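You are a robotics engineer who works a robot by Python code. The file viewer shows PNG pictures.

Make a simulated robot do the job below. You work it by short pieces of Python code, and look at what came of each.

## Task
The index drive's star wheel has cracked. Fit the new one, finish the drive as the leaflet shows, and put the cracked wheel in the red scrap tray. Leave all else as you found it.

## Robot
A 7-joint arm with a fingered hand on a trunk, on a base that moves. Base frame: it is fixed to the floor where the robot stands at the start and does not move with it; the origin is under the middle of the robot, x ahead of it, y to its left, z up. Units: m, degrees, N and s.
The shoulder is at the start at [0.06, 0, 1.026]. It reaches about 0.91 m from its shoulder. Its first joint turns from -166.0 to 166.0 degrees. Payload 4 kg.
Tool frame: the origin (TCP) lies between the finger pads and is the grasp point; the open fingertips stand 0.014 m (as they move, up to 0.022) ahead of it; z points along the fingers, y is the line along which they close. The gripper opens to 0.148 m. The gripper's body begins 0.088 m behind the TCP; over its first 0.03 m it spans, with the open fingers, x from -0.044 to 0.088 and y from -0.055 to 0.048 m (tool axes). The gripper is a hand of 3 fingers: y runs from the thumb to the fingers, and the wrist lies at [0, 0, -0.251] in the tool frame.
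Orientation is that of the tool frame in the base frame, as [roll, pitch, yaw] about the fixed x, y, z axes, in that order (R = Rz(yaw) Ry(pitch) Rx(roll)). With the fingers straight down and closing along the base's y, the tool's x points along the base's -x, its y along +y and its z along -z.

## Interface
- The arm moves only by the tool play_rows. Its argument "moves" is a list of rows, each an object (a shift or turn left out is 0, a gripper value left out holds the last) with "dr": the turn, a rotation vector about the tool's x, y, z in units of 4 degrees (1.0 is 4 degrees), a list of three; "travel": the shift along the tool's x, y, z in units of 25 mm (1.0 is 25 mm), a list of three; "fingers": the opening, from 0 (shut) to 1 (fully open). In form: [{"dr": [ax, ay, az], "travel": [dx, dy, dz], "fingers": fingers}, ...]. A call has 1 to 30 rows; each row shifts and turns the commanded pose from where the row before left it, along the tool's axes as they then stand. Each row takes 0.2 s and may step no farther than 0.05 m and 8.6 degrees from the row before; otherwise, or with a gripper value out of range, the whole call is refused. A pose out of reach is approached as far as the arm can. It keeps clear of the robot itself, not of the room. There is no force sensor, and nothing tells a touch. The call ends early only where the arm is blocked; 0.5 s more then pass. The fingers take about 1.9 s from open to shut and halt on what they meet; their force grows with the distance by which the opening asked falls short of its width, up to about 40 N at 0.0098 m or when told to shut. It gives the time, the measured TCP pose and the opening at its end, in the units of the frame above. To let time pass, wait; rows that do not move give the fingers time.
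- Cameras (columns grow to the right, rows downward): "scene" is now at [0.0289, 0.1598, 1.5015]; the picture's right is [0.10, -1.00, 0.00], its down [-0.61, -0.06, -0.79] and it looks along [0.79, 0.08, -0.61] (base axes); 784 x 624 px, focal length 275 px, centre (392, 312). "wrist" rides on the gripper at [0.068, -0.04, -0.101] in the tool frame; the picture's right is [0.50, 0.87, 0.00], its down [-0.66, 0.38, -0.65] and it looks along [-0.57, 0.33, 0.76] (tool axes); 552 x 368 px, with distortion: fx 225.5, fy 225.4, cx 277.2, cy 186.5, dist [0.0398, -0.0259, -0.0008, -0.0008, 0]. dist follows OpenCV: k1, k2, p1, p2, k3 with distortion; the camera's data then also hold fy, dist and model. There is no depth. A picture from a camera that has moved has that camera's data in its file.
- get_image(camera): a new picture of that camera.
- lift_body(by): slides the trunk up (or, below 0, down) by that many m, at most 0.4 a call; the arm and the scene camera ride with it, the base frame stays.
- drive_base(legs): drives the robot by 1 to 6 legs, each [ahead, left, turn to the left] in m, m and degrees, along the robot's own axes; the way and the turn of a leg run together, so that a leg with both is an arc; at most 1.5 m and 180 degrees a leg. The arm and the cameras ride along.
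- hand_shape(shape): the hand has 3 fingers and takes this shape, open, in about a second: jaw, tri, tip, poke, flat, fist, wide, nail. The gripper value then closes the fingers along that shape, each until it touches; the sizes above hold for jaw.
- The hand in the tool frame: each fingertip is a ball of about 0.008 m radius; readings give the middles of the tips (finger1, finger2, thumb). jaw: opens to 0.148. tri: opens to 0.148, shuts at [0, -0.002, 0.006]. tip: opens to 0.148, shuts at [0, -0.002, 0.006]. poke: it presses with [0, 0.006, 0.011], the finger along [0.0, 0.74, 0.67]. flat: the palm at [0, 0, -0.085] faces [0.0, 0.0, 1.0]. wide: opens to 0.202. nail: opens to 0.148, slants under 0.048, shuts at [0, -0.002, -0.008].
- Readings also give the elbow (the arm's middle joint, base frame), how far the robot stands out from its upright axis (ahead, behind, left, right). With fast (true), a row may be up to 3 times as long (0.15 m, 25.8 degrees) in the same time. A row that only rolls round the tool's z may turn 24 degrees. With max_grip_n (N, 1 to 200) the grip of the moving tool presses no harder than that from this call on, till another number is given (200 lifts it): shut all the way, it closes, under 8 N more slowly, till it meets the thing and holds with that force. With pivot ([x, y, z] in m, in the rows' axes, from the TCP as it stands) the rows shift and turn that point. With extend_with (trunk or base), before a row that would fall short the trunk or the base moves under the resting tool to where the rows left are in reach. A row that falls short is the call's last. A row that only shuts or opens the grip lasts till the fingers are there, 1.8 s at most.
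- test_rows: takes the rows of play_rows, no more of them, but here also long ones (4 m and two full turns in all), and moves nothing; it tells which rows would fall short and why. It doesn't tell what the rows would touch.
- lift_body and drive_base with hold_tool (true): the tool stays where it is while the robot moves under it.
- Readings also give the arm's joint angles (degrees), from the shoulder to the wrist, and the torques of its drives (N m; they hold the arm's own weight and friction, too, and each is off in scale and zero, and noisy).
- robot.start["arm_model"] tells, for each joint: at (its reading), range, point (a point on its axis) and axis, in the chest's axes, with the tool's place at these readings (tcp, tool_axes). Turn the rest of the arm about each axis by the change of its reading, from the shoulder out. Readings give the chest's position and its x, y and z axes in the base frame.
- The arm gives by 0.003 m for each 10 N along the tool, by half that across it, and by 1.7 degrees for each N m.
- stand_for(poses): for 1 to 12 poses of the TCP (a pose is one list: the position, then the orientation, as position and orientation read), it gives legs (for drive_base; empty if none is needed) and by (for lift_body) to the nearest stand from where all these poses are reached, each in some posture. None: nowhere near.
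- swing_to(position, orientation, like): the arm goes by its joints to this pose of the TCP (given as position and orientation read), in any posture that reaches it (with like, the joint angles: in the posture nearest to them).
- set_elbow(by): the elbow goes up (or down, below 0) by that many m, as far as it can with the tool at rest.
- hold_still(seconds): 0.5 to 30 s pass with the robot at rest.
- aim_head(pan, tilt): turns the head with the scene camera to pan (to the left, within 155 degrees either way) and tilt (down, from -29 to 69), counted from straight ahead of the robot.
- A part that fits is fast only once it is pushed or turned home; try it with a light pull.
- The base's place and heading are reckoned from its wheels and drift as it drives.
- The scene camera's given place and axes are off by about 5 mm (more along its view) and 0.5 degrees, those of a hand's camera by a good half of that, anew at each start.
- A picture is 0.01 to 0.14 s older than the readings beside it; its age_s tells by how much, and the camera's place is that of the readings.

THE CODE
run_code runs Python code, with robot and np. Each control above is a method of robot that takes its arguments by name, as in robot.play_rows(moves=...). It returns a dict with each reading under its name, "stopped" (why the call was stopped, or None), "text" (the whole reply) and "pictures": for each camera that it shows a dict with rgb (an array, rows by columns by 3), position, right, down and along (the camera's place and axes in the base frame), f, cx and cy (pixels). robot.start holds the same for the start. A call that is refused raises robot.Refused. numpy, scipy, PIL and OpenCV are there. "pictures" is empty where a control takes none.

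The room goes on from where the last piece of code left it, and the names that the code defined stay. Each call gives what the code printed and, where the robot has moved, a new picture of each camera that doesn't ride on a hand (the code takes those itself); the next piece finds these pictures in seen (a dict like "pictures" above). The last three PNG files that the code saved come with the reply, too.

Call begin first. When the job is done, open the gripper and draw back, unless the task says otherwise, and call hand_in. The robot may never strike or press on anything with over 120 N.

Request:
begin()

```text
The code runs in /workdir/runs/start0.
time: 0.0
position: [0.3318, -0.1186, 1.0832]
orientation: [179.9, 0.0, -179.9]
grip_width: 0.1477
shape: jaw
fingertips: [[0.0707, 0.0408, 0.0057], [-0.0706, 0.0414, 0.0058], [-0.0008, -0.0821, 0.007]]
joint angles: [23.9, -10.8, 0.2, 112.3, 0.0, 78.5, -113.7]
joint torques: [-0.29, -5.27, 0.06, -6.66, -0.06, -0.01, 0.02]
elbow: [0.0356, 0.0114, 1.3652]
trunk travel left (down, up): [-0.461, 0.129]
robot x, y, heading: [-0.0004, -0.0021, -0.2]
stands out: [0.415, 0.285, 0.334, 0.261]
chest position: [0.001, 0.0003, 1.0272]
chest axes: [[1.0, 0.0, 0.0], [0.0, 1.0, -0.0001], [0.0, 0.0001, 1.0]]
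head pan, tilt: [5.6, 37.7]
at 0 s; pictures: scene
```

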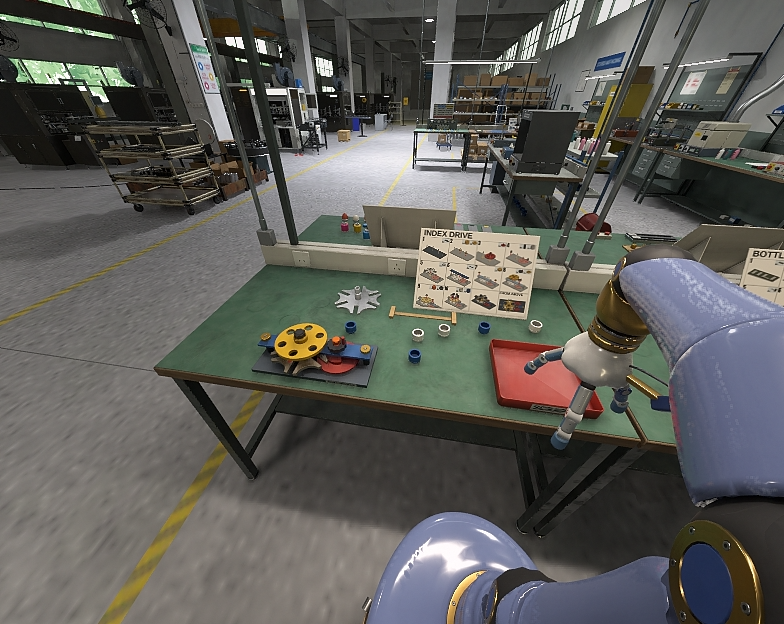

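```python
import numpy as np, cv2, json
from PIL import Image
s=robot.start
for k,v in s.items():
    if k not in('pictures','text'): print(k,v)
p=s['pictures']['scene']
print({k:v for k,v in p.items() if k!='rgb'})
im=Image.fromarray(p['rgb'])
im.crop((400,215,560,335)).resize((1280,960),Image.LANCZOS).save('a.png')
im.crop((240,270,480,400)).resize((1440,780),Image.LANCZOS).save('b.png')
r=robot.get_image(camera='wrist')
print(r['text'])
Image.fromarray(r['pictures']['wrist']['rgb']).save('c.png')
print({k:v for k,v in r['pictures']['wrist'].items() if k!='rgb'})
```

```text
stopped None
time 0.0
position [0.3318, -0.1186, 1.0832]
orientation [179.9, 0.0, -179.9]
grip_width 0.1477
shape jaw
fingertips [[0.0707, 0.0408, 0.0057], [-0.0706, 0.0414, 0.0058], [-0.0008, -0.0821, 0.007]]
joint angles [23.9, -10.8, 0.2, 112.3, 0.0, 78.5, -113.7]
joint torques [-0.29, -5.27, 0.06, -6.66, -0.06, -0.01, 0.02]
elbow [0.0356, 0.0114, 1.3652]
trunk travel left (down, up) [-0.461, 0.129]
robot x, y, heading [-0.0004, -0.0021, -0.2]
stands out [0.415, 0.285, 0.334, 0.261]
chest position [0.001, 0.0003, 1.0272]
chest axes [[1.0, 0.0, 0.0], [0.0, 1.0, -0.0001], [0.0, 0.0001, 1.0]]
head pan, tilt [5.6, 37.7]
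arm_model {'at': [23.89, -10.81, 0.24, 112.3, 0.04, 78.51, -113.65], 'range': [[-164.0, 164.0], [-84.0, 118.0], [-147.0, 147.0], [2.0, 147.0], [-164.0, 164.0], [-115.0, 115.0], [-172.0, 172.0]], 'point': [[0.06, 0.0, -0.1617], [0.06, -0.0001, 0.0002], [0.0427, 0.0076, 0.0994], [0.0352, 0.0111, 0.3377], [0.1347, -0.0325, 0.3528], [0.3321, -0.1189, 0.309], [0.3321, -0.1189, 0.239]], 'axis': [[0.0, 0.0001, -1.0], [0.4049, 0.9143, 0.0], [-0.1714, 0.0759, 0.9823], [0.4011, 0.916, -0.0008], [0.8976, -0.3932, -0.1992], [0.4012, 0.916, 0.0], [-0.0001, 0.0, -1.0]], 'slides': [False, False, False, False, False, False, False], 'tcp': [0.3321, -0.1189, 0.0583], 'tool_axes': [[-1.0, 0.0, 0.0001], [0.0, 1.0, 0.0], [-0.0001, 0.0, -1.0]]}
{'position': array([0.0289, 0.1598, 1.5015]), 'right': array([ 9.840e-02, -9.951e-01,  1.000e-04]), 'down': array([-0.6086, -0.0602, -0.7912]), 'along': array([ 0.7874,  0.0778, -0.6115]), 'f': 275.3, 'cx': 392.0, 'cy': 312.0, 'age_s': 0.043}
taken
{'position': array([ 0.2633, -0.1575,  1.1835]), 'right': array([-0.4996,  0.8662, -0.    ]), 'down': array([0.6557, 0.3782, 0.6535]), 'along': array([ 0.5661,  0.3265, -0.757 ]), 'f': 225.5, 'cx': 277.2, 'cy': 186.5, 'fy': 225.4, 'dist': array([ 0.0398, -0.0259, -0.0008, -0.0008,  0.    ]), 'model': 'radial', 'age_s': 0.048}
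at 0 s; pictures: a.png, b.png, c.png
```

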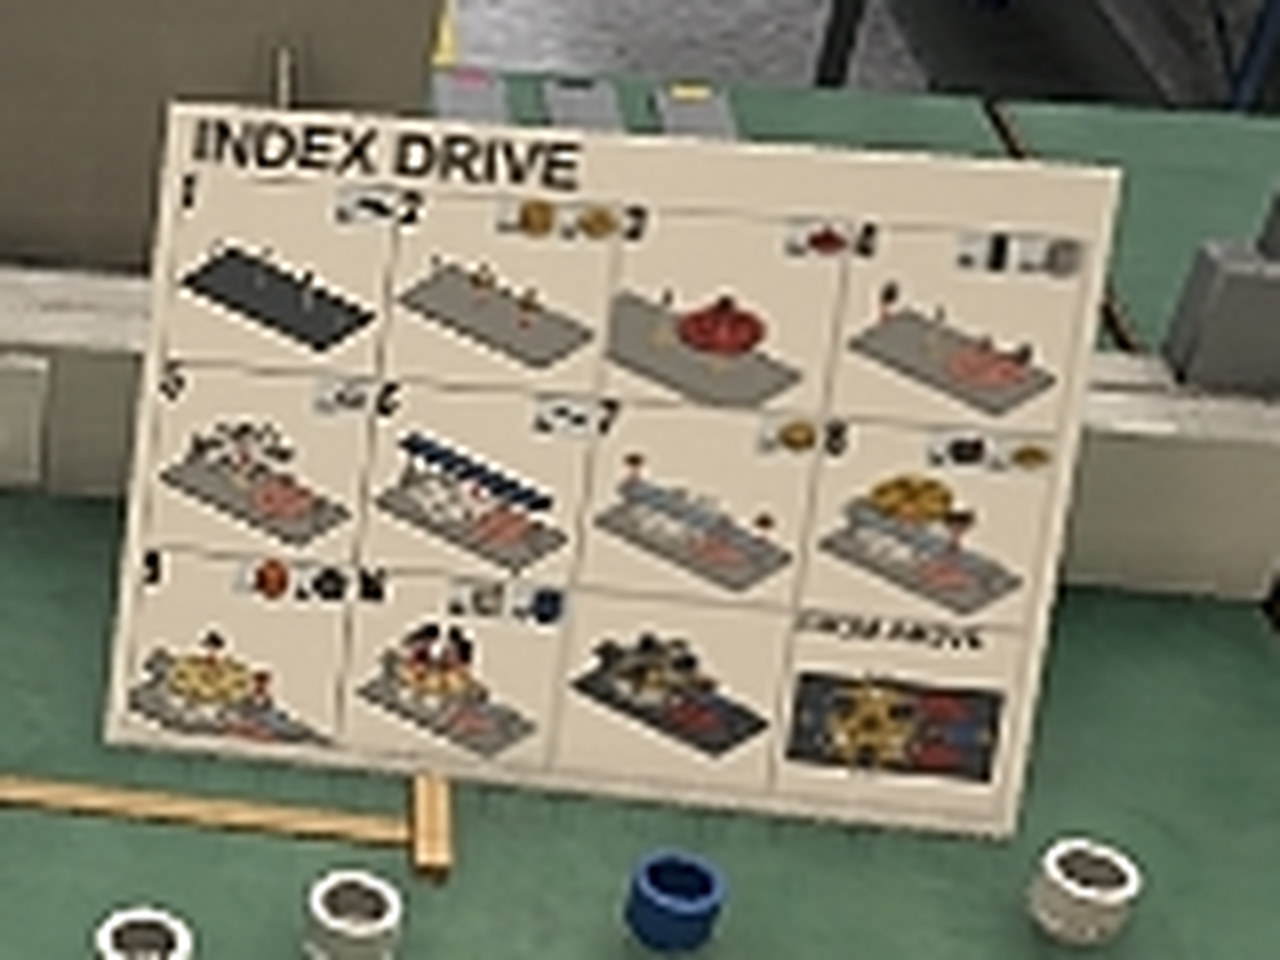

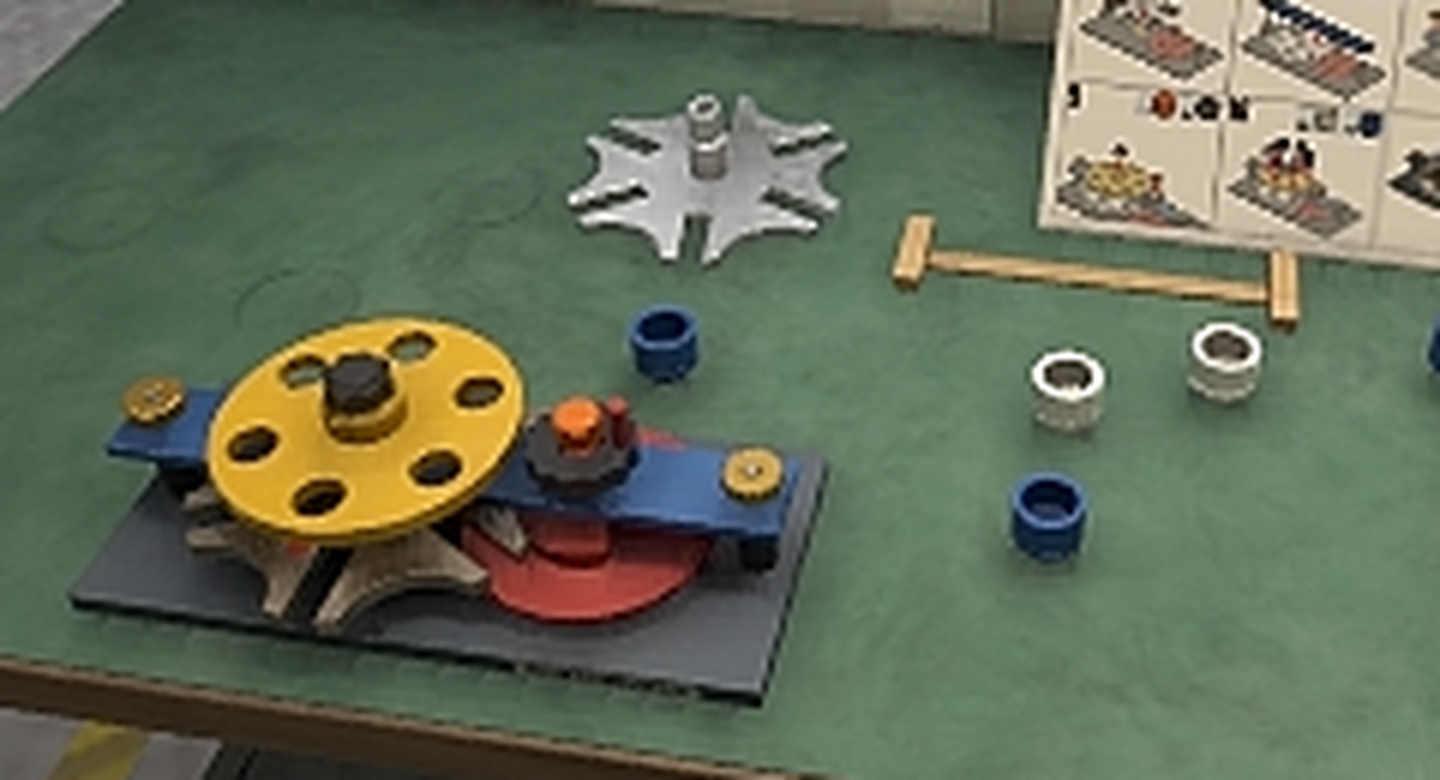

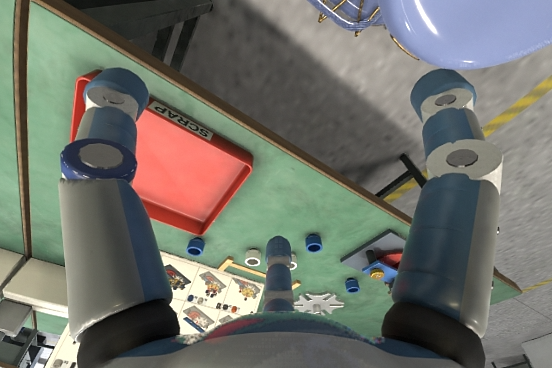

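```python
from scipy.spatial.transform import Rotation as Rot
np.set_printoptions(precision=4,suppress=True)
def ray(p,u,v):
    if 'dist' in p and p['dist'] is not None:
        K=np.array([[p['f'],0,p['cx']],[0,p.get('fy',p['f']),p['cy']],[0,0,1]])
        x,y=cv2.undistortPoints(np.array([[[u,v]]],float),K,np.array(p['dist'],float))[0,0]
    else:
        x,y=(u-p['cx'])/p['f'],(v-p['cy'])/p['f']
    d=np.array(p['along'])+x*np.array(p['right'])+y*np.array(p['down'])
    return np.array(p['position']),d/np.linalg.norm(d)
def onz(p,u,v,z):
    o,d=ray(p,u,v); return o+d*(z-o[2])/d[2]
def proj(p,P):
    P=np.atleast_2d(np.array(P,float))-np.array(p['position'])
    c=np.stack([P@p['right'],P@p['down'],P@p['along']],1)
    x,y=c[:,0]/c[:,2],c[:,1]/c[:,2]
    if 'dist' in p:
        k1,k2,p1,p2,k3=p['dist']; r2=x*x+y*y; s=1+k1*r2+k2*r2**2+k3*r2**3
        x,y=x*s+2*p1*x*y+p2*(r2+2*x*x), y*s+p1*(r2+2*y*y)+2*p2*x*y
    return np.stack([p['f']*x+p['cx'],p.get('fy',p['f'])*y+p['cy']],1)
def tri(obs):
    A=np.zeros((3,3));b=np.zeros(3)
    for p,u,v in obs:
        o,d=ray(p,u,v);M=np.eye(3)-np.outer(d,d);A+=M;b+=M@o
    X=np.linalg.solve(A,b)
    return X,[np.round(proj(p,X)[0]-[u,v],1).tolist() for p,u,v in obs]
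S0=robot.start['pictures']['scene'];W0=r['pictures']['wrist']
print(tri([(S0,415,354),(W0,314,240)]))
print(tri([(S0,484,326),(W0,196,245)]))
print(tri([(S0,351,326),(W0,352,284)]))
print(tri([(S0,492,341),(W0,207,235)]))
print(tri([(S0,498,398),(W0,253,157)]))
```

```text
(array([0.6253, 0.1483, 0.861 ]), [[-0.6, 4.2], [-2.2, 5.1]])
(array([ 0.8085, -0.0934,  0.8446]), [[-1.2, 2.7], [-2.9, 3.6]])
(array([0.7444, 0.3784, 0.8598]), [[-0.7, 2.7], [-1.3, 3.1]])
(array([ 0.688 , -0.0916,  0.8882]), [[-0.8, 2.2], [-2.3, 3.0]])
(array([ 0.487 , -0.0823,  0.8577]), [[1.0, 5.7], [-2.3, 8.1]])
at 0 s; pictures: none, as the robot has not moved
```

```python
for n,(u,v) in dict(tFL=(156,369),tFR=(644,440),tBL=(266,264),tBR=(561,292),plateFL=(252,370),plateFR=(367,387),plateBR=(378,346),star=(358,300),leafL=(413,307),leafR=(527,319),trayBL=(490,340),trayFL=(498,404),trayFR=(602,417),woodL=(391,318),woodR=(454,324)).items():
    print(n,onz(S0,u,v,0.85))
Image.fromarray(W0['rgb']).resize((1656,1104),Image.LANCZOS).save('c.png')
Image.fromarray(S0['rgb']).crop((130,200,700,560)).resize((1710,1080),Image.LANCZOS).save('a.png')
```

```text
tFL [0.5137 0.9314 0.85  ]
tFR [ 0.4244 -0.4131  0.85  ]
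tBL [1.1961 0.9078 0.85  ]
tBR [ 1.078 -0.462  0.85 ]
plateFL [0.5388 0.6379 0.85  ]
plateFR [0.5115 0.2794 0.85  ]
plateBR [0.6786 0.2709 0.85  ]
star [0.9342 0.3894 0.85  ]
leafL [0.9083 0.1631 0.85  ]
leafR [ 0.875  -0.2649  0.85  ]
trayBL [ 0.745  -0.1062  0.85  ]
trayFL [ 0.4915 -0.0823  0.85  ]
trayFR [ 0.4786 -0.3426  0.85  ]
woodL [0.8307 0.2428 0.85  ]
woodR [0.8186 0.0096 0.85  ]
at 0 s; pictures: c.png, a.png
```

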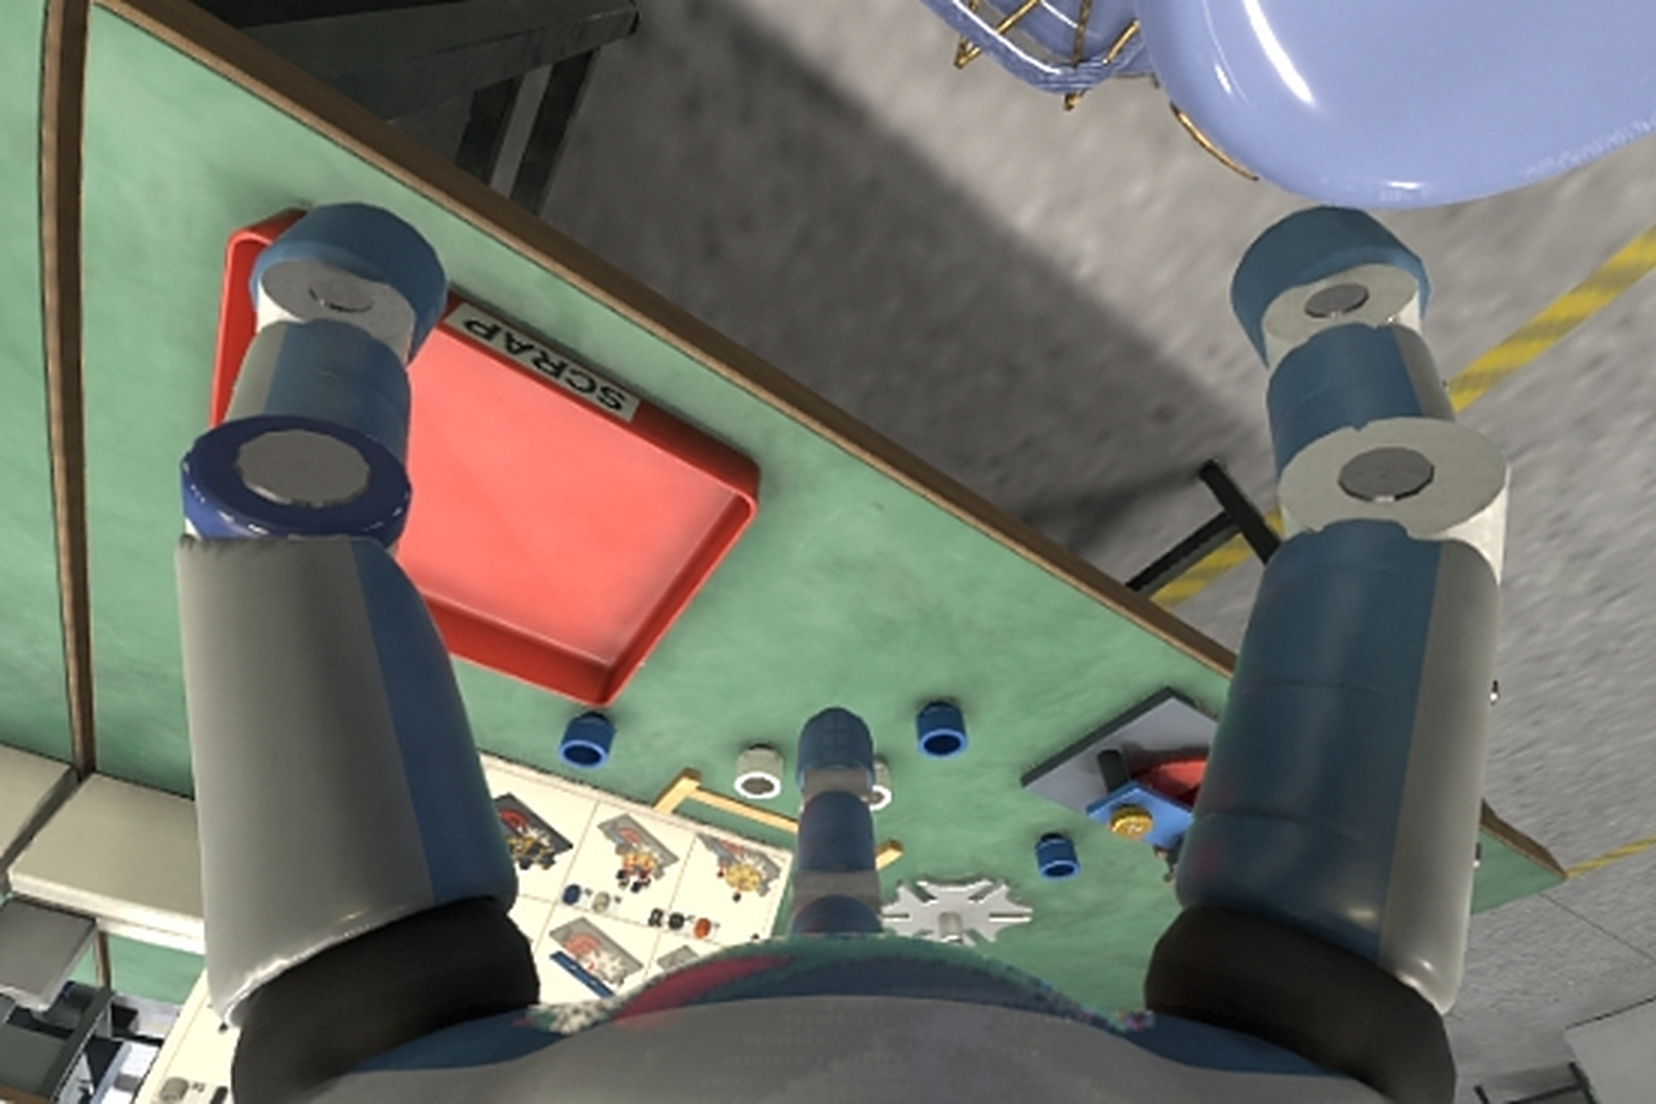

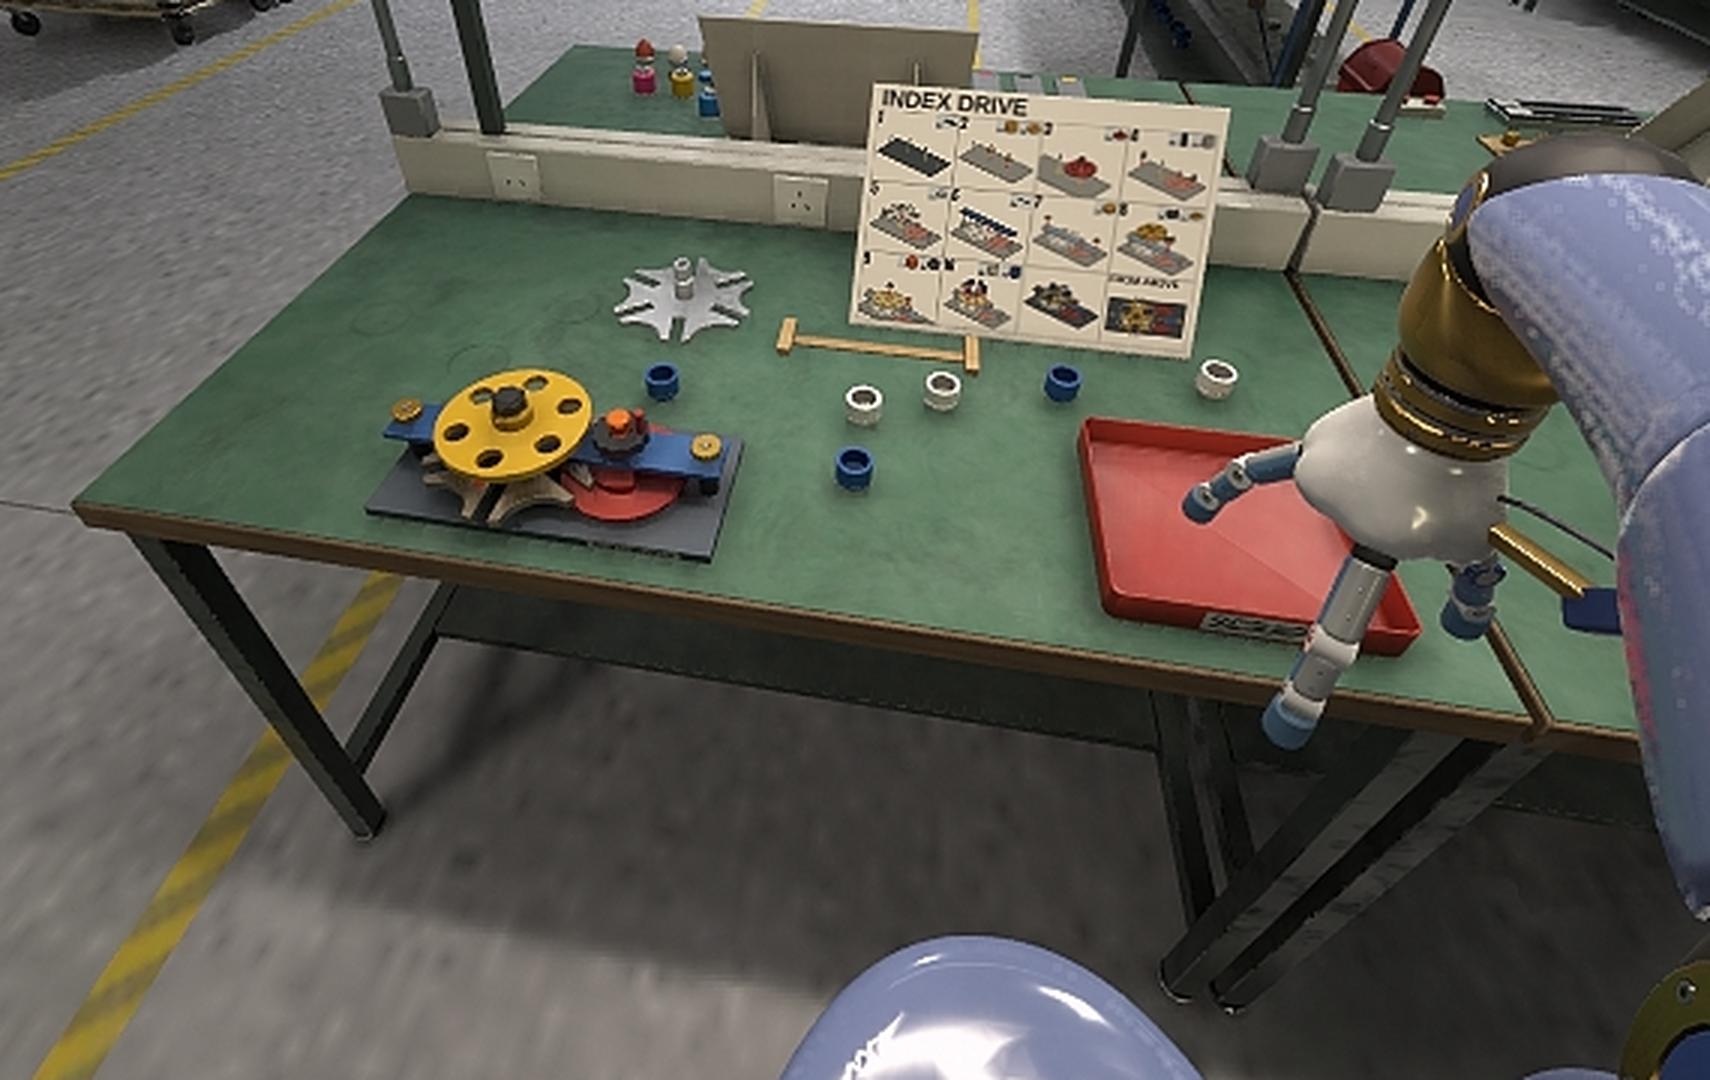

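```python
import time
ST={'last':robot.start,'f':1.0}
def RR(o): return Rot.from_euler('xyz',o,degrees=True)
def upd(r):
    if 'position' in r: ST['last']=r
    return r
def cur():
    r=ST['last']; return np.array(r['position'],float),RR(r['orientation'])
def Rdown(yaw):  # fingers down; yaw = heading of tool x axis in base frame (deg)
    return RR([180,0,yaw])
def mkrows(p0,R0,p1,R1,step=0.03,astep=6,f=None,nmin=1):
    p1=np.array(p1,float)
    rv=(R0.inv()*R1).as_rotvec()
    n=int(max(nmin,np.ceil(np.linalg.norm(p1-p0)/step-1e-9),np.ceil(np.degrees(np.linalg.norm(rv))/astep-1e-9)))
    rows=[]
    for i in range(n):
        Ra=R0*Rot.from_rotvec(rv*i/n)
        row={'dr':(np.degrees(rv)/n/4).tolist(),'travel':(Ra.inv().apply((p1-p0)/n)/0.025).tolist()}
        if f is not None: row['fingers']=float(f)
        rows.append(row)
    return rows
def brief(r):
    print('t',r.get('time'),'p',r.get('position'),'o',r.get('orientation'),'w',r.get('grip_width'),'q',r.get('joint angles'),'stop',r.get('stopped'))
def play(rows,**kw):
    r=None
    for i in range(0,len(rows),30):
        r=upd(robot.play_rows(moves=rows[i:i+30],**kw))
        if r['stopped']: print('STOPPED',r['stopped']); break
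    return r
def goto(p,R=None,step=0.03,astep=6,f=None,v=True,**kw):
    p0,R0=cur()
    if R is None: R=R0
    r=play(mkrows(p0,R0,p,R,step,astep,f),**kw)
    if v: brief(r)
    return r
def test(p,R):
    p0,R0=cur()
    rows=mkrows(p0,R0,p,R,0.1,15)
    return robot.test_rows(moves=rows)['text']
PICS={}
def wpic(name=None,save=None,scale=2,rot=False):
    r=robot.get_image(camera='wrist'); p=r['pictures']['wrist']
    p['tcp']=cur()
    if name: PICS[name]=p
    if save:
        im=Image.fromarray(p['rgb']).resize((552*scale,368*scale),Image.LANCZOS)
        if rot: im=im.rotate(180)
        im.save(save)
    return p
CAMP=np.array([0.068,-0.04,-0.101])
p0,R0=cur()
CR=np.stack([R0.inv().apply(W0[k]) for k in('right','down','along')],1)
print(CR, R0.inv().apply(W0['position']-p0))
def campose(cpos,along,right):
    a=np.array(along,float);a/=np.linalg.norm(a);rr=np.array(right,float);rr-=a*(rr@a);rr/=np.linalg.norm(rr);d=np.cross(a,rr)
    R=Rot.from_matrix(np.stack([rr,d,a],1)@CR.T)
    return np.array(cpos)-R.apply(CAMP),R
P,R=campose([0.68,-0.05,1.12],[0.94,0,-0.34],[0,1,0])
print(P,R.as_euler('xyz',degrees=True))
print(test(P,R))
print(robot.stand_for(poses=[[0.6,0.55,0.92,180,0,180],[0.93,0.39,0.9,180,0,180],[0.6,0.3,0.88,180,0,180]]))
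```

```text
[[ 0.4981 -0.6564 -0.5667]
 [ 0.8671  0.3782  0.3242]
 [ 0.0015 -0.6528  0.7576]] [ 0.0686 -0.0386 -0.1004]
[ 0.7983 -0.049   1.0707] [164.2762  25.1181 146.6237]
would fall short: row 5 (row 5: the arm is stretched; short by 0.011 m and 1.0 degrees; the last pose is in reach with the trunk moved by 0.05 m; with extend_with the robot looks for a place from which the rows are in reach)
fingertips at the last pose, as now bent (base frame): [[0.766, 0.021, 1.046], [0.873, -0.05, 1.106], [0.766, -0.121, 1.046]]
{'stopped': None, 'text': 'legs: [[0.45, 0.15, 0.0]]\nby: -0.1', 'legs': [[0.45, 0.15, 0.0]], 'by': -0.1, 'pictures': {}}
at 0 s; pictures: scene
```

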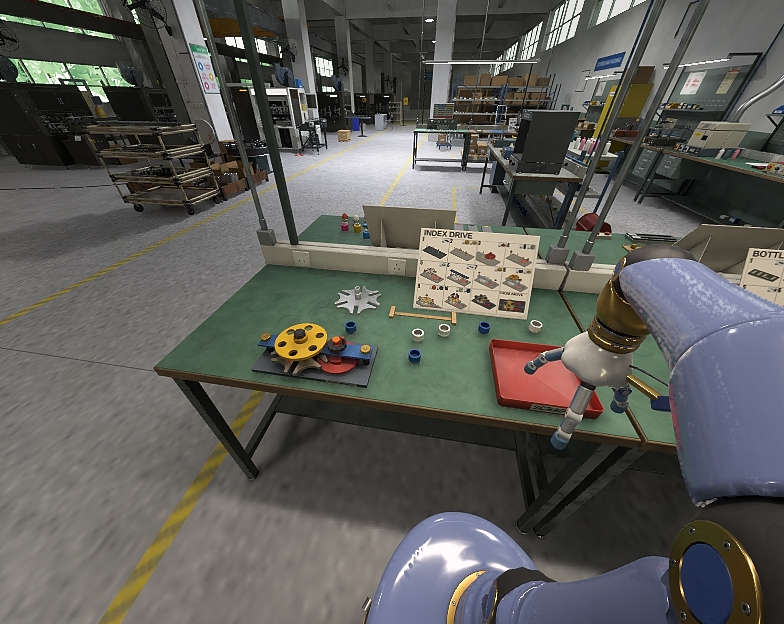

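```python
r=upd(robot.aim_head(pan=0,tilt=69)); print(r['text'])
```

```text
time: 1.4
position: [0.3318, -0.1187, 1.0832]
orientation: [179.9, 0.0, -179.9]
grip_width: 0.1477
shape: jaw
fingertips: [[0.0707, 0.0408, 0.0057], [-0.0706, 0.0414, 0.0058], [-0.0008, -0.0821, 0.007]]
joint angles: [23.9, -10.8, 0.2, 112.3, 0.0, 78.5, -113.7]
joint torques: [-0.17, -5.16, 0.35, -6.6, -0.07, 0.02, 0.0]
elbow: [0.0356, 0.0114, 1.3652]
trunk travel left (down, up): [-0.461, 0.129]
robot x, y, heading: [-0.0004, -0.0021, -0.2]
stands out: [0.415, 0.285, 0.329, 0.261]
chest position: [0.001, 0.0002, 1.0272]
chest axes: [[1.0, 0.0, 0.0], [0.0, 1.0, 0.0], [0.0, 0.0, 1.0]]
head pan, tilt: [0.0, 68.7]
at 1 s; pictures: scene
```

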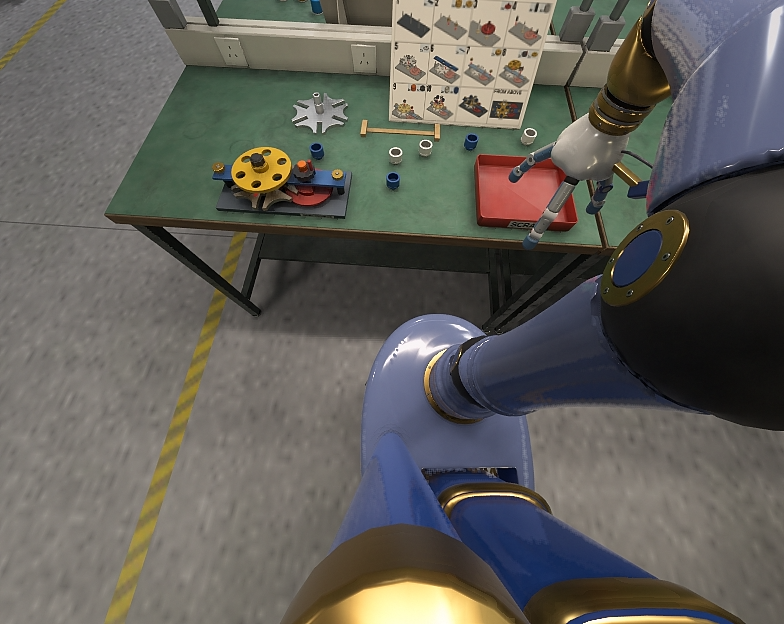

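```python
S1=seen['scene']
print({k:v for k,v in S1.items() if k!='rgb'})
print(test([0.45,-0.25,1.08],Rdown(-90)))
print(test([0.45,-0.25,1.08],Rdown(90)))
```

```text
{'position': array([-0.0028,  0.151 ,  1.4608]), 'right': array([-0.0002, -1.    ,  0.    ]), 'down': array([-0.932 ,  0.0001, -0.3625]), 'along': array([ 0.3625, -0.0001, -0.932 ]), 'f': 275.3, 'cx': 392.0, 'cy': 312.0, 'age_s': 0.04}
every row is in reach
fingertips at the last pose, as now bent (base frame): [[0.409, -0.321, 1.075], [0.409, -0.179, 1.075], [0.532, -0.251, 1.075]]
every row is in reach
fingertips at the last pose, as now bent (base frame): [[0.491, -0.179, 1.075], [0.491, -0.321, 1.075], [0.368, -0.25, 1.075]]
at 1 s; pictures: scene
```

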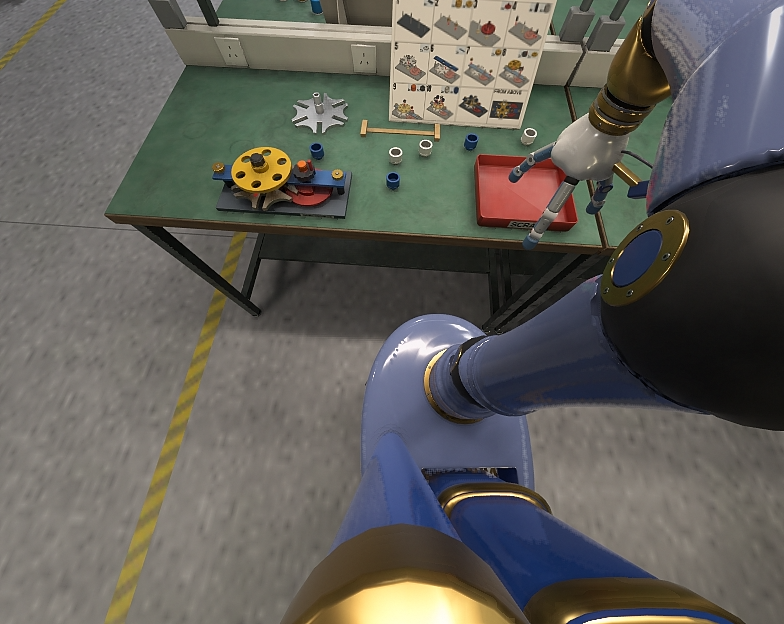

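```python
r=goto([0.42,-0.3,1.08],Rdown(-90))
wpic('body1','a.png')
r=goto([0.42,-0.3,1.08],Rdown(-55))
wpic('body2','b.png')
```

```text
t 6.4 p [0.4187, -0.2969, 1.0806] o [-179.9, -0.2, -91.6] w 0.1477 q [-96.7, -64.6, -67.5, 78.7, -67.3, 114.8, -172.8] stop None
t 6.8 p [0.4169, -0.2961, 1.08] o [-179.8, -0.4, -91.1] w 0.1477 q [-96.7, -64.5, -67.4, 79.1, -67.2, 114.8, -172.9] stop None
at 7 s; pictures: scene, a.png, b.png
```

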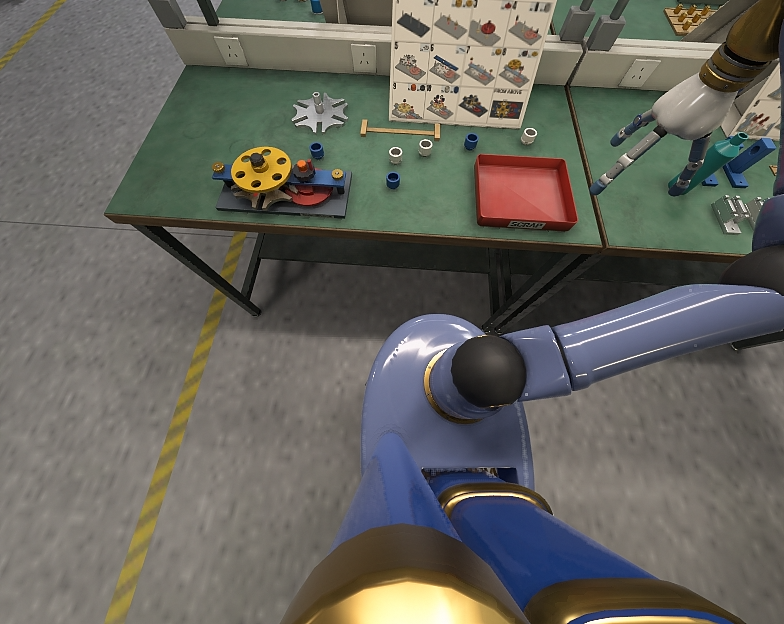

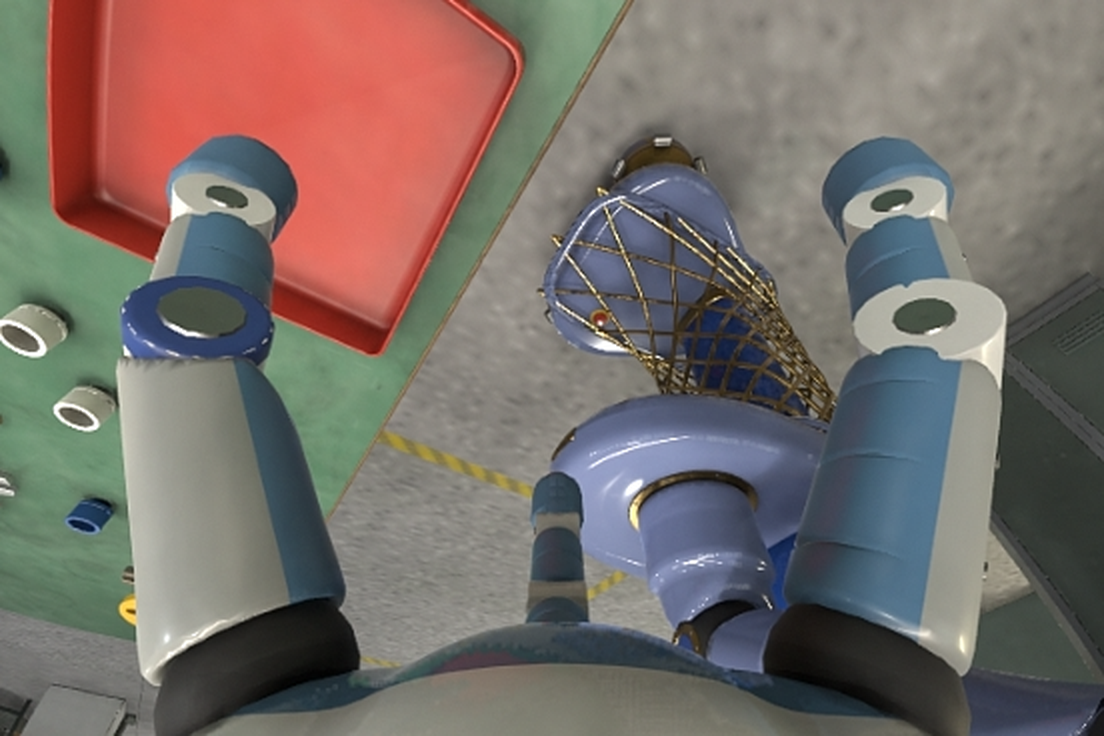

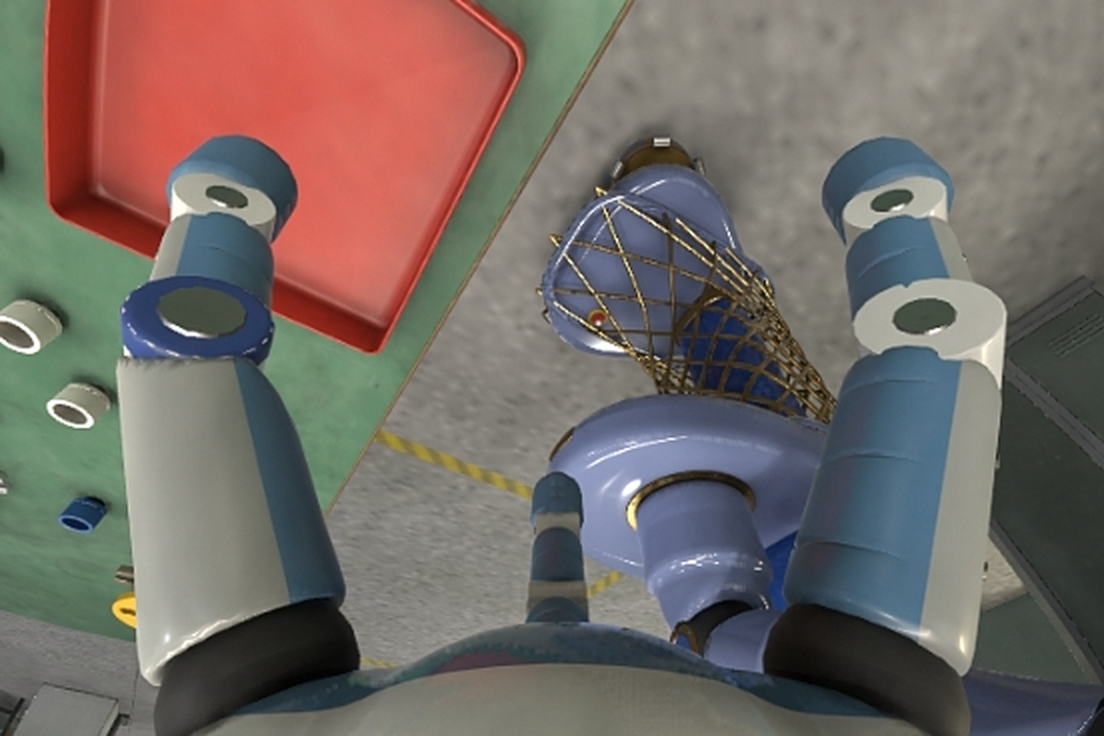

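```python
print(ST['last']['text'])
def ony(p,u,v,y):
    o,d=ray(p,u,v); return o+d*(y-o[1])/d[1]
B=PICS['body1']
print('front',ony(B,562/2,442/2,0), ony(B,551/2,465/2,0),ony(S1,435,314,0.0))
print('base front',ony(B,545/2,300/2,0),onz(B,660/2,140/2,0.03), 'estop',ony(B,600/2,318/2,0.05))
print('tray corner',tri([(B,378/2,352/2),(S1,479,218),(S0,498,394)]))
print('tray corner',tri([(B,55/2,218/2),(S1,476,155),(S0,490,340)]))
print('cup',tri([(B,84/2,523/2),(S1,393,177),(S0,415,353),(W0,941/3,741/3)]))
AM=robot.start['arm_model']
def fk(q,chest=None):
    T=np.eye(4);pts=[]
    for i in range(7):
        a=np.array(AM['axis'][i],float);a/=np.linalg.norm(a);pt=np.array(AM['point'][i])
        pts.append(T[:3,:3]@pt+T[:3,3])
        Rm=Rot.from_rotvec(a*np.radians(q[i]-AM['at'][i])).as_matrix()
        Ti=np.eye(4);Ti[:3,:3]=Rm;Ti[:3,3]=pt-Rm@pt
        T=T@Ti
    p=T[:3,:3]@np.array(AM['tcp'])+T[:3,3];Rt=T[:3,:3]@np.array(AM['tool_axes']).T
    if chest is None: chest=ST['last']
    c=np.array(chest['chest position']);Rc=np.array(chest['chest axes']).T
    return Rc@p+c,Rot.from_matrix(Rc@Rt),[Rc@x+c for x in pts]
p,R,pts=fk(ST['last']['joint angles']);print(p,R.as_euler('xyz',degrees=True),pts[3])
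```

```text
time: 6.8
position: [0.4169, -0.2961, 1.08]
orientation: [-179.8, -0.4, -91.1]
grip_width: 0.1477
shape: jaw
fingertips: [[0.0707, 0.0408, 0.0057], [-0.0706, 0.0414, 0.0058], [-0.0008, -0.0821, 0.007]]
joint angles: [-96.7, -64.5, -67.4, 79.1, -67.2, 114.8, -172.9]
joint torques: [-0.06, 15.24, 6.54, -1.91, -0.02, -0.05, -0.02]
elbow: [0.1278, -0.2902, 1.18]
out of reach, approached as far as the arm can: row 1 (row 1: joint 6, 7 at its end (1 is at the shoulder); short by 0.002 m and 5.0 degrees)
joints allow a turn about the tool's z of: [360.0, 0.0]
trunk travel left (down, up): [-0.461, 0.129]
robot x, y, heading: [-0.0004, -0.0021, -0.2]
stands out: [0.509, 0.285, 0.329, 0.391]
chest position: [0.0005, 0.0005, 1.0249]
chest axes: [[1.0, 0.0, 0.0], [0.0, 1.0, 0.0], [0.0, 0.0, 1.0]]
head pan, tilt: [0.0, 68.8]
front [0.2474 0.     0.8188] [0.2623 0.     0.859 ] [0.3409 0.     0.5578]
base front [0.2762 0.     0.5132] [ 0.1089 -0.2393  0.03  ] estop [0.1234 0.05   0.3933]
tray corner (array([ 0.4858, -0.0784,  0.8804]), [[-8.5, 2.2], [0.9, 0.1], [1.6, 4.9]])
tray corner (array([ 0.706 , -0.0934,  0.8798]), [[-8.5, 1.0], [0.2, 1.8], [0.1, 1.3]])
cup (array([0.6166, 0.146 , 0.9121]), [[38.4, -19.2], [0.8, -6.5], [0.9, -4.3], [2.3, 15.3]])
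[ 0.4187 -0.2951  1.0815] [-179.7884   -0.3343  -91.0797] [ 0.1288 -0.2913  1.1827]
at 7 s; pictures: none, as the robot has not moved
```

```python
r=goto([0.40,-0.2,1.10],Rdown(180))
r=upd(robot.set_elbow(by=0.3));brief(r);print(r['elbow'])
r=goto([0.40,-0.05,1.10],Rdown(150))
print(r['text'])
```

```text
t 10.3 p [0.4003, -0.2, 1.1006] o [179.8, -0.2, 179.7] w 0.1477 q [-85.5, -36.3, -81.6, 91.4, -35.7, 93.9, -86.5] stop None
t 11.6 p [0.402, -0.2011, 1.1006] o [179.7, -0.1, 179.9] w 0.1477 q [-104.0, -9.1, -128.3, 91.4, -6.9, 83.2, -113.7] stop None
[0.1071, -0.067, 1.355]
t 13.3 p [0.4009, -0.0485, 1.0994] o [-179.7, 0.5, 149.8] w 0.1477 q [-103.6, 8.0, -117.9, 102.3, 6.7, 81.1, -75.5] stop None
time: 13.3
position: [0.4009, -0.0485, 1.0994]
orientation: [-179.7, 0.5, 149.8]
grip_width: 0.1477
shape: jaw
fingertips: [[0.0707, 0.0408, 0.0057], [-0.0706, 0.0414, 0.0058], [-0.0008, -0.0821, 0.007]]
joint angles: [-103.6, 8.0, -117.9, 102.3, 6.7, 81.1, -75.5]
joint torques: [-0.04, 1.62, -0.75, -6.83, 0.02, 0.08, -0.01]
elbow: [0.083, 0.0392, 1.3627]
joints allow a turn about the tool's z of: [300.0, -100.0]
trunk travel left (down, up): [-0.461, 0.129]
robot x, y, heading: [-0.0004, -0.0021, -0.2]
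stands out: [0.491, 0.285, 0.329, 0.261]
chest position: [0.0005, -0.0005, 1.0269]
chest axes: [[1.0, 0.0, -0.0001], [0.0, 1.0, 0.0002], [0.0001, -0.0002, 1.0]]
head pan, tilt: [0.0, 68.8]
at 13 s; pictures: scene
```

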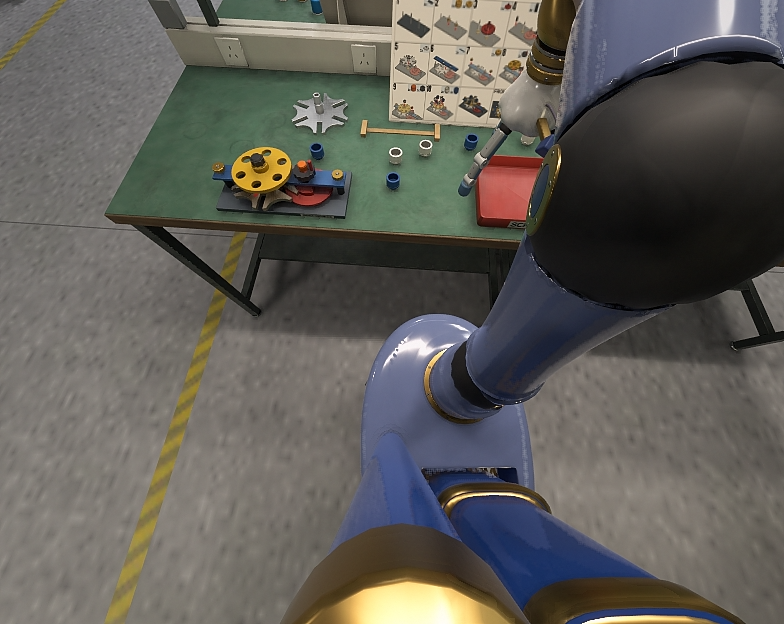

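```python
r=upd(robot.swing_to(position=[0.42,-0.05,1.12],orientation=[180,0,150],like=[8,0,0,100,0,80,-68]));brief(r)
r=upd(robot.drive_base(legs=[[0.13,0,0]]));print(r['text'])
r=upd(robot.aim_head(pan=0,tilt=55))
```

```text
t 16.4 p [0.4189, -0.0503, 1.1201] o [179.8, 0.0, 150.1] w 0.1477 q [-29.3, 0.2, -37.5, 94.7, 0.3, 85.1, -68.3] stop None
time: 18.0
position: [0.5511, -0.0504, 1.1211]
orientation: [179.9, 0.0, 150.0]
grip_width: 0.1477
shape: jaw
fingertips: [[0.0707, 0.0408, 0.0057], [-0.0706, 0.0414, 0.0058], [-0.0008, -0.0821, 0.007]]
joint angles: [-29.3, 0.3, -37.5, 94.6, 0.4, 85.1, -68.4]
joint torques: [-0.56, -6.89, 0.53, -6.29, -0.11, -0.05, 0.07]
elbow: [0.2327, -0.0035, 1.362]
trunk travel left (down, up): [-0.461, 0.129]
robot x, y, heading: [0.1324, -0.0026, -0.2]
stands out: [0.511, 0.3, 0.329, 0.261]
chest position: [0.1317, 0.0011, 1.0253]
chest axes: [[1.0, -0.0015, 0.0004], [0.0015, 1.0, 0.0], [-0.0004, 0.0, 1.0]]
head pan, tilt: [0.0, 68.7]
at 19 s; pictures: scene
```

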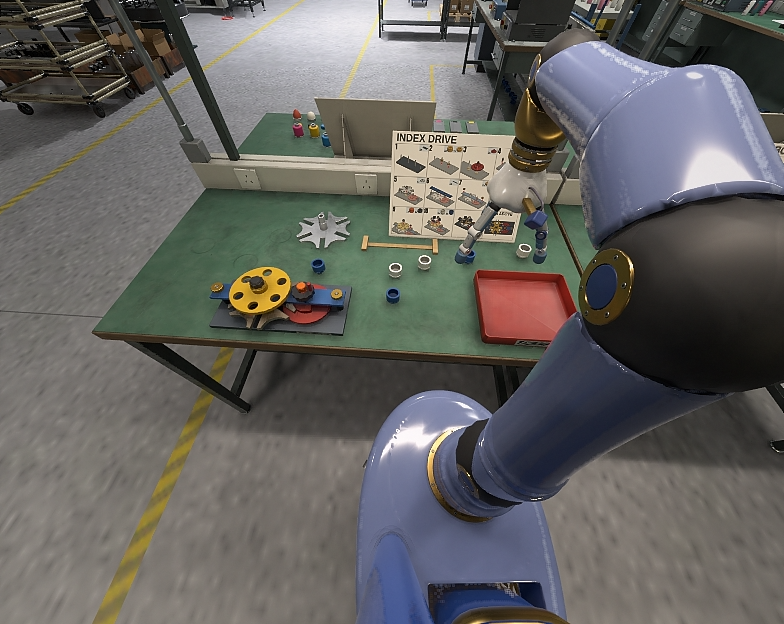

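```python
S2=seen['scene']
print(tri([(S0,421,227.5),(S2,392,131)]))
print(tri([(S0,413,307.5),(S2,389,236),(S1,389,120)]))
print(tri([(S0,527,319.5),(S2,517,243),(S1,521,129)]))
r=upd(robot.hand_shape(shape='wide'));print(r['fingertips'])
P,R=campose([0.62,-0.05,1.15],[0.96,0,-0.28],[0,1,0])
print(P,R.as_euler('xyz',degrees=True));print(test(P,R))
r=goto(P,R)
robot.hold_still(seconds=0.5)
p=wpic('L0','a.png',scale=3,rot=True)
```

```text
(array([0.9472, 0.1508, 1.1573]), [[0.3, 0.1], [-0.4, -0.1]])
(array([0.8819, 0.1611, 0.8672]), [[0.5, -0.0], [-0.3, -0.0], [-0.2, 0.1]])
(array([ 0.8447, -0.254 ,  0.868 ]), [[0.8, 0.7], [-1.3, 0.2], [0.6, -1.1]])
[[0.0942, 0.0549, -0.0111], [-0.0944, 0.0555, -0.0114], [0.0003, -0.1087, -0.0142]]
[ 0.7412 -0.049   1.1082] [162.0158  28.1279 145.6103]
every row is in reach
fingertips at the last pose, as now bent (base frame): [[0.689, 0.046, 1.087], [0.828, -0.049, 1.177], [0.689, -0.144, 1.089]]
t 21.9 p [0.7402, -0.0499, 1.1083] o [162.0, 27.8, 145.3] w 0.2022 q [-23.1, 11.6, -35.2, 92.1, 16.5, 46.8, -77.5] stop None
at 22 s; pictures: scene, a.png
```

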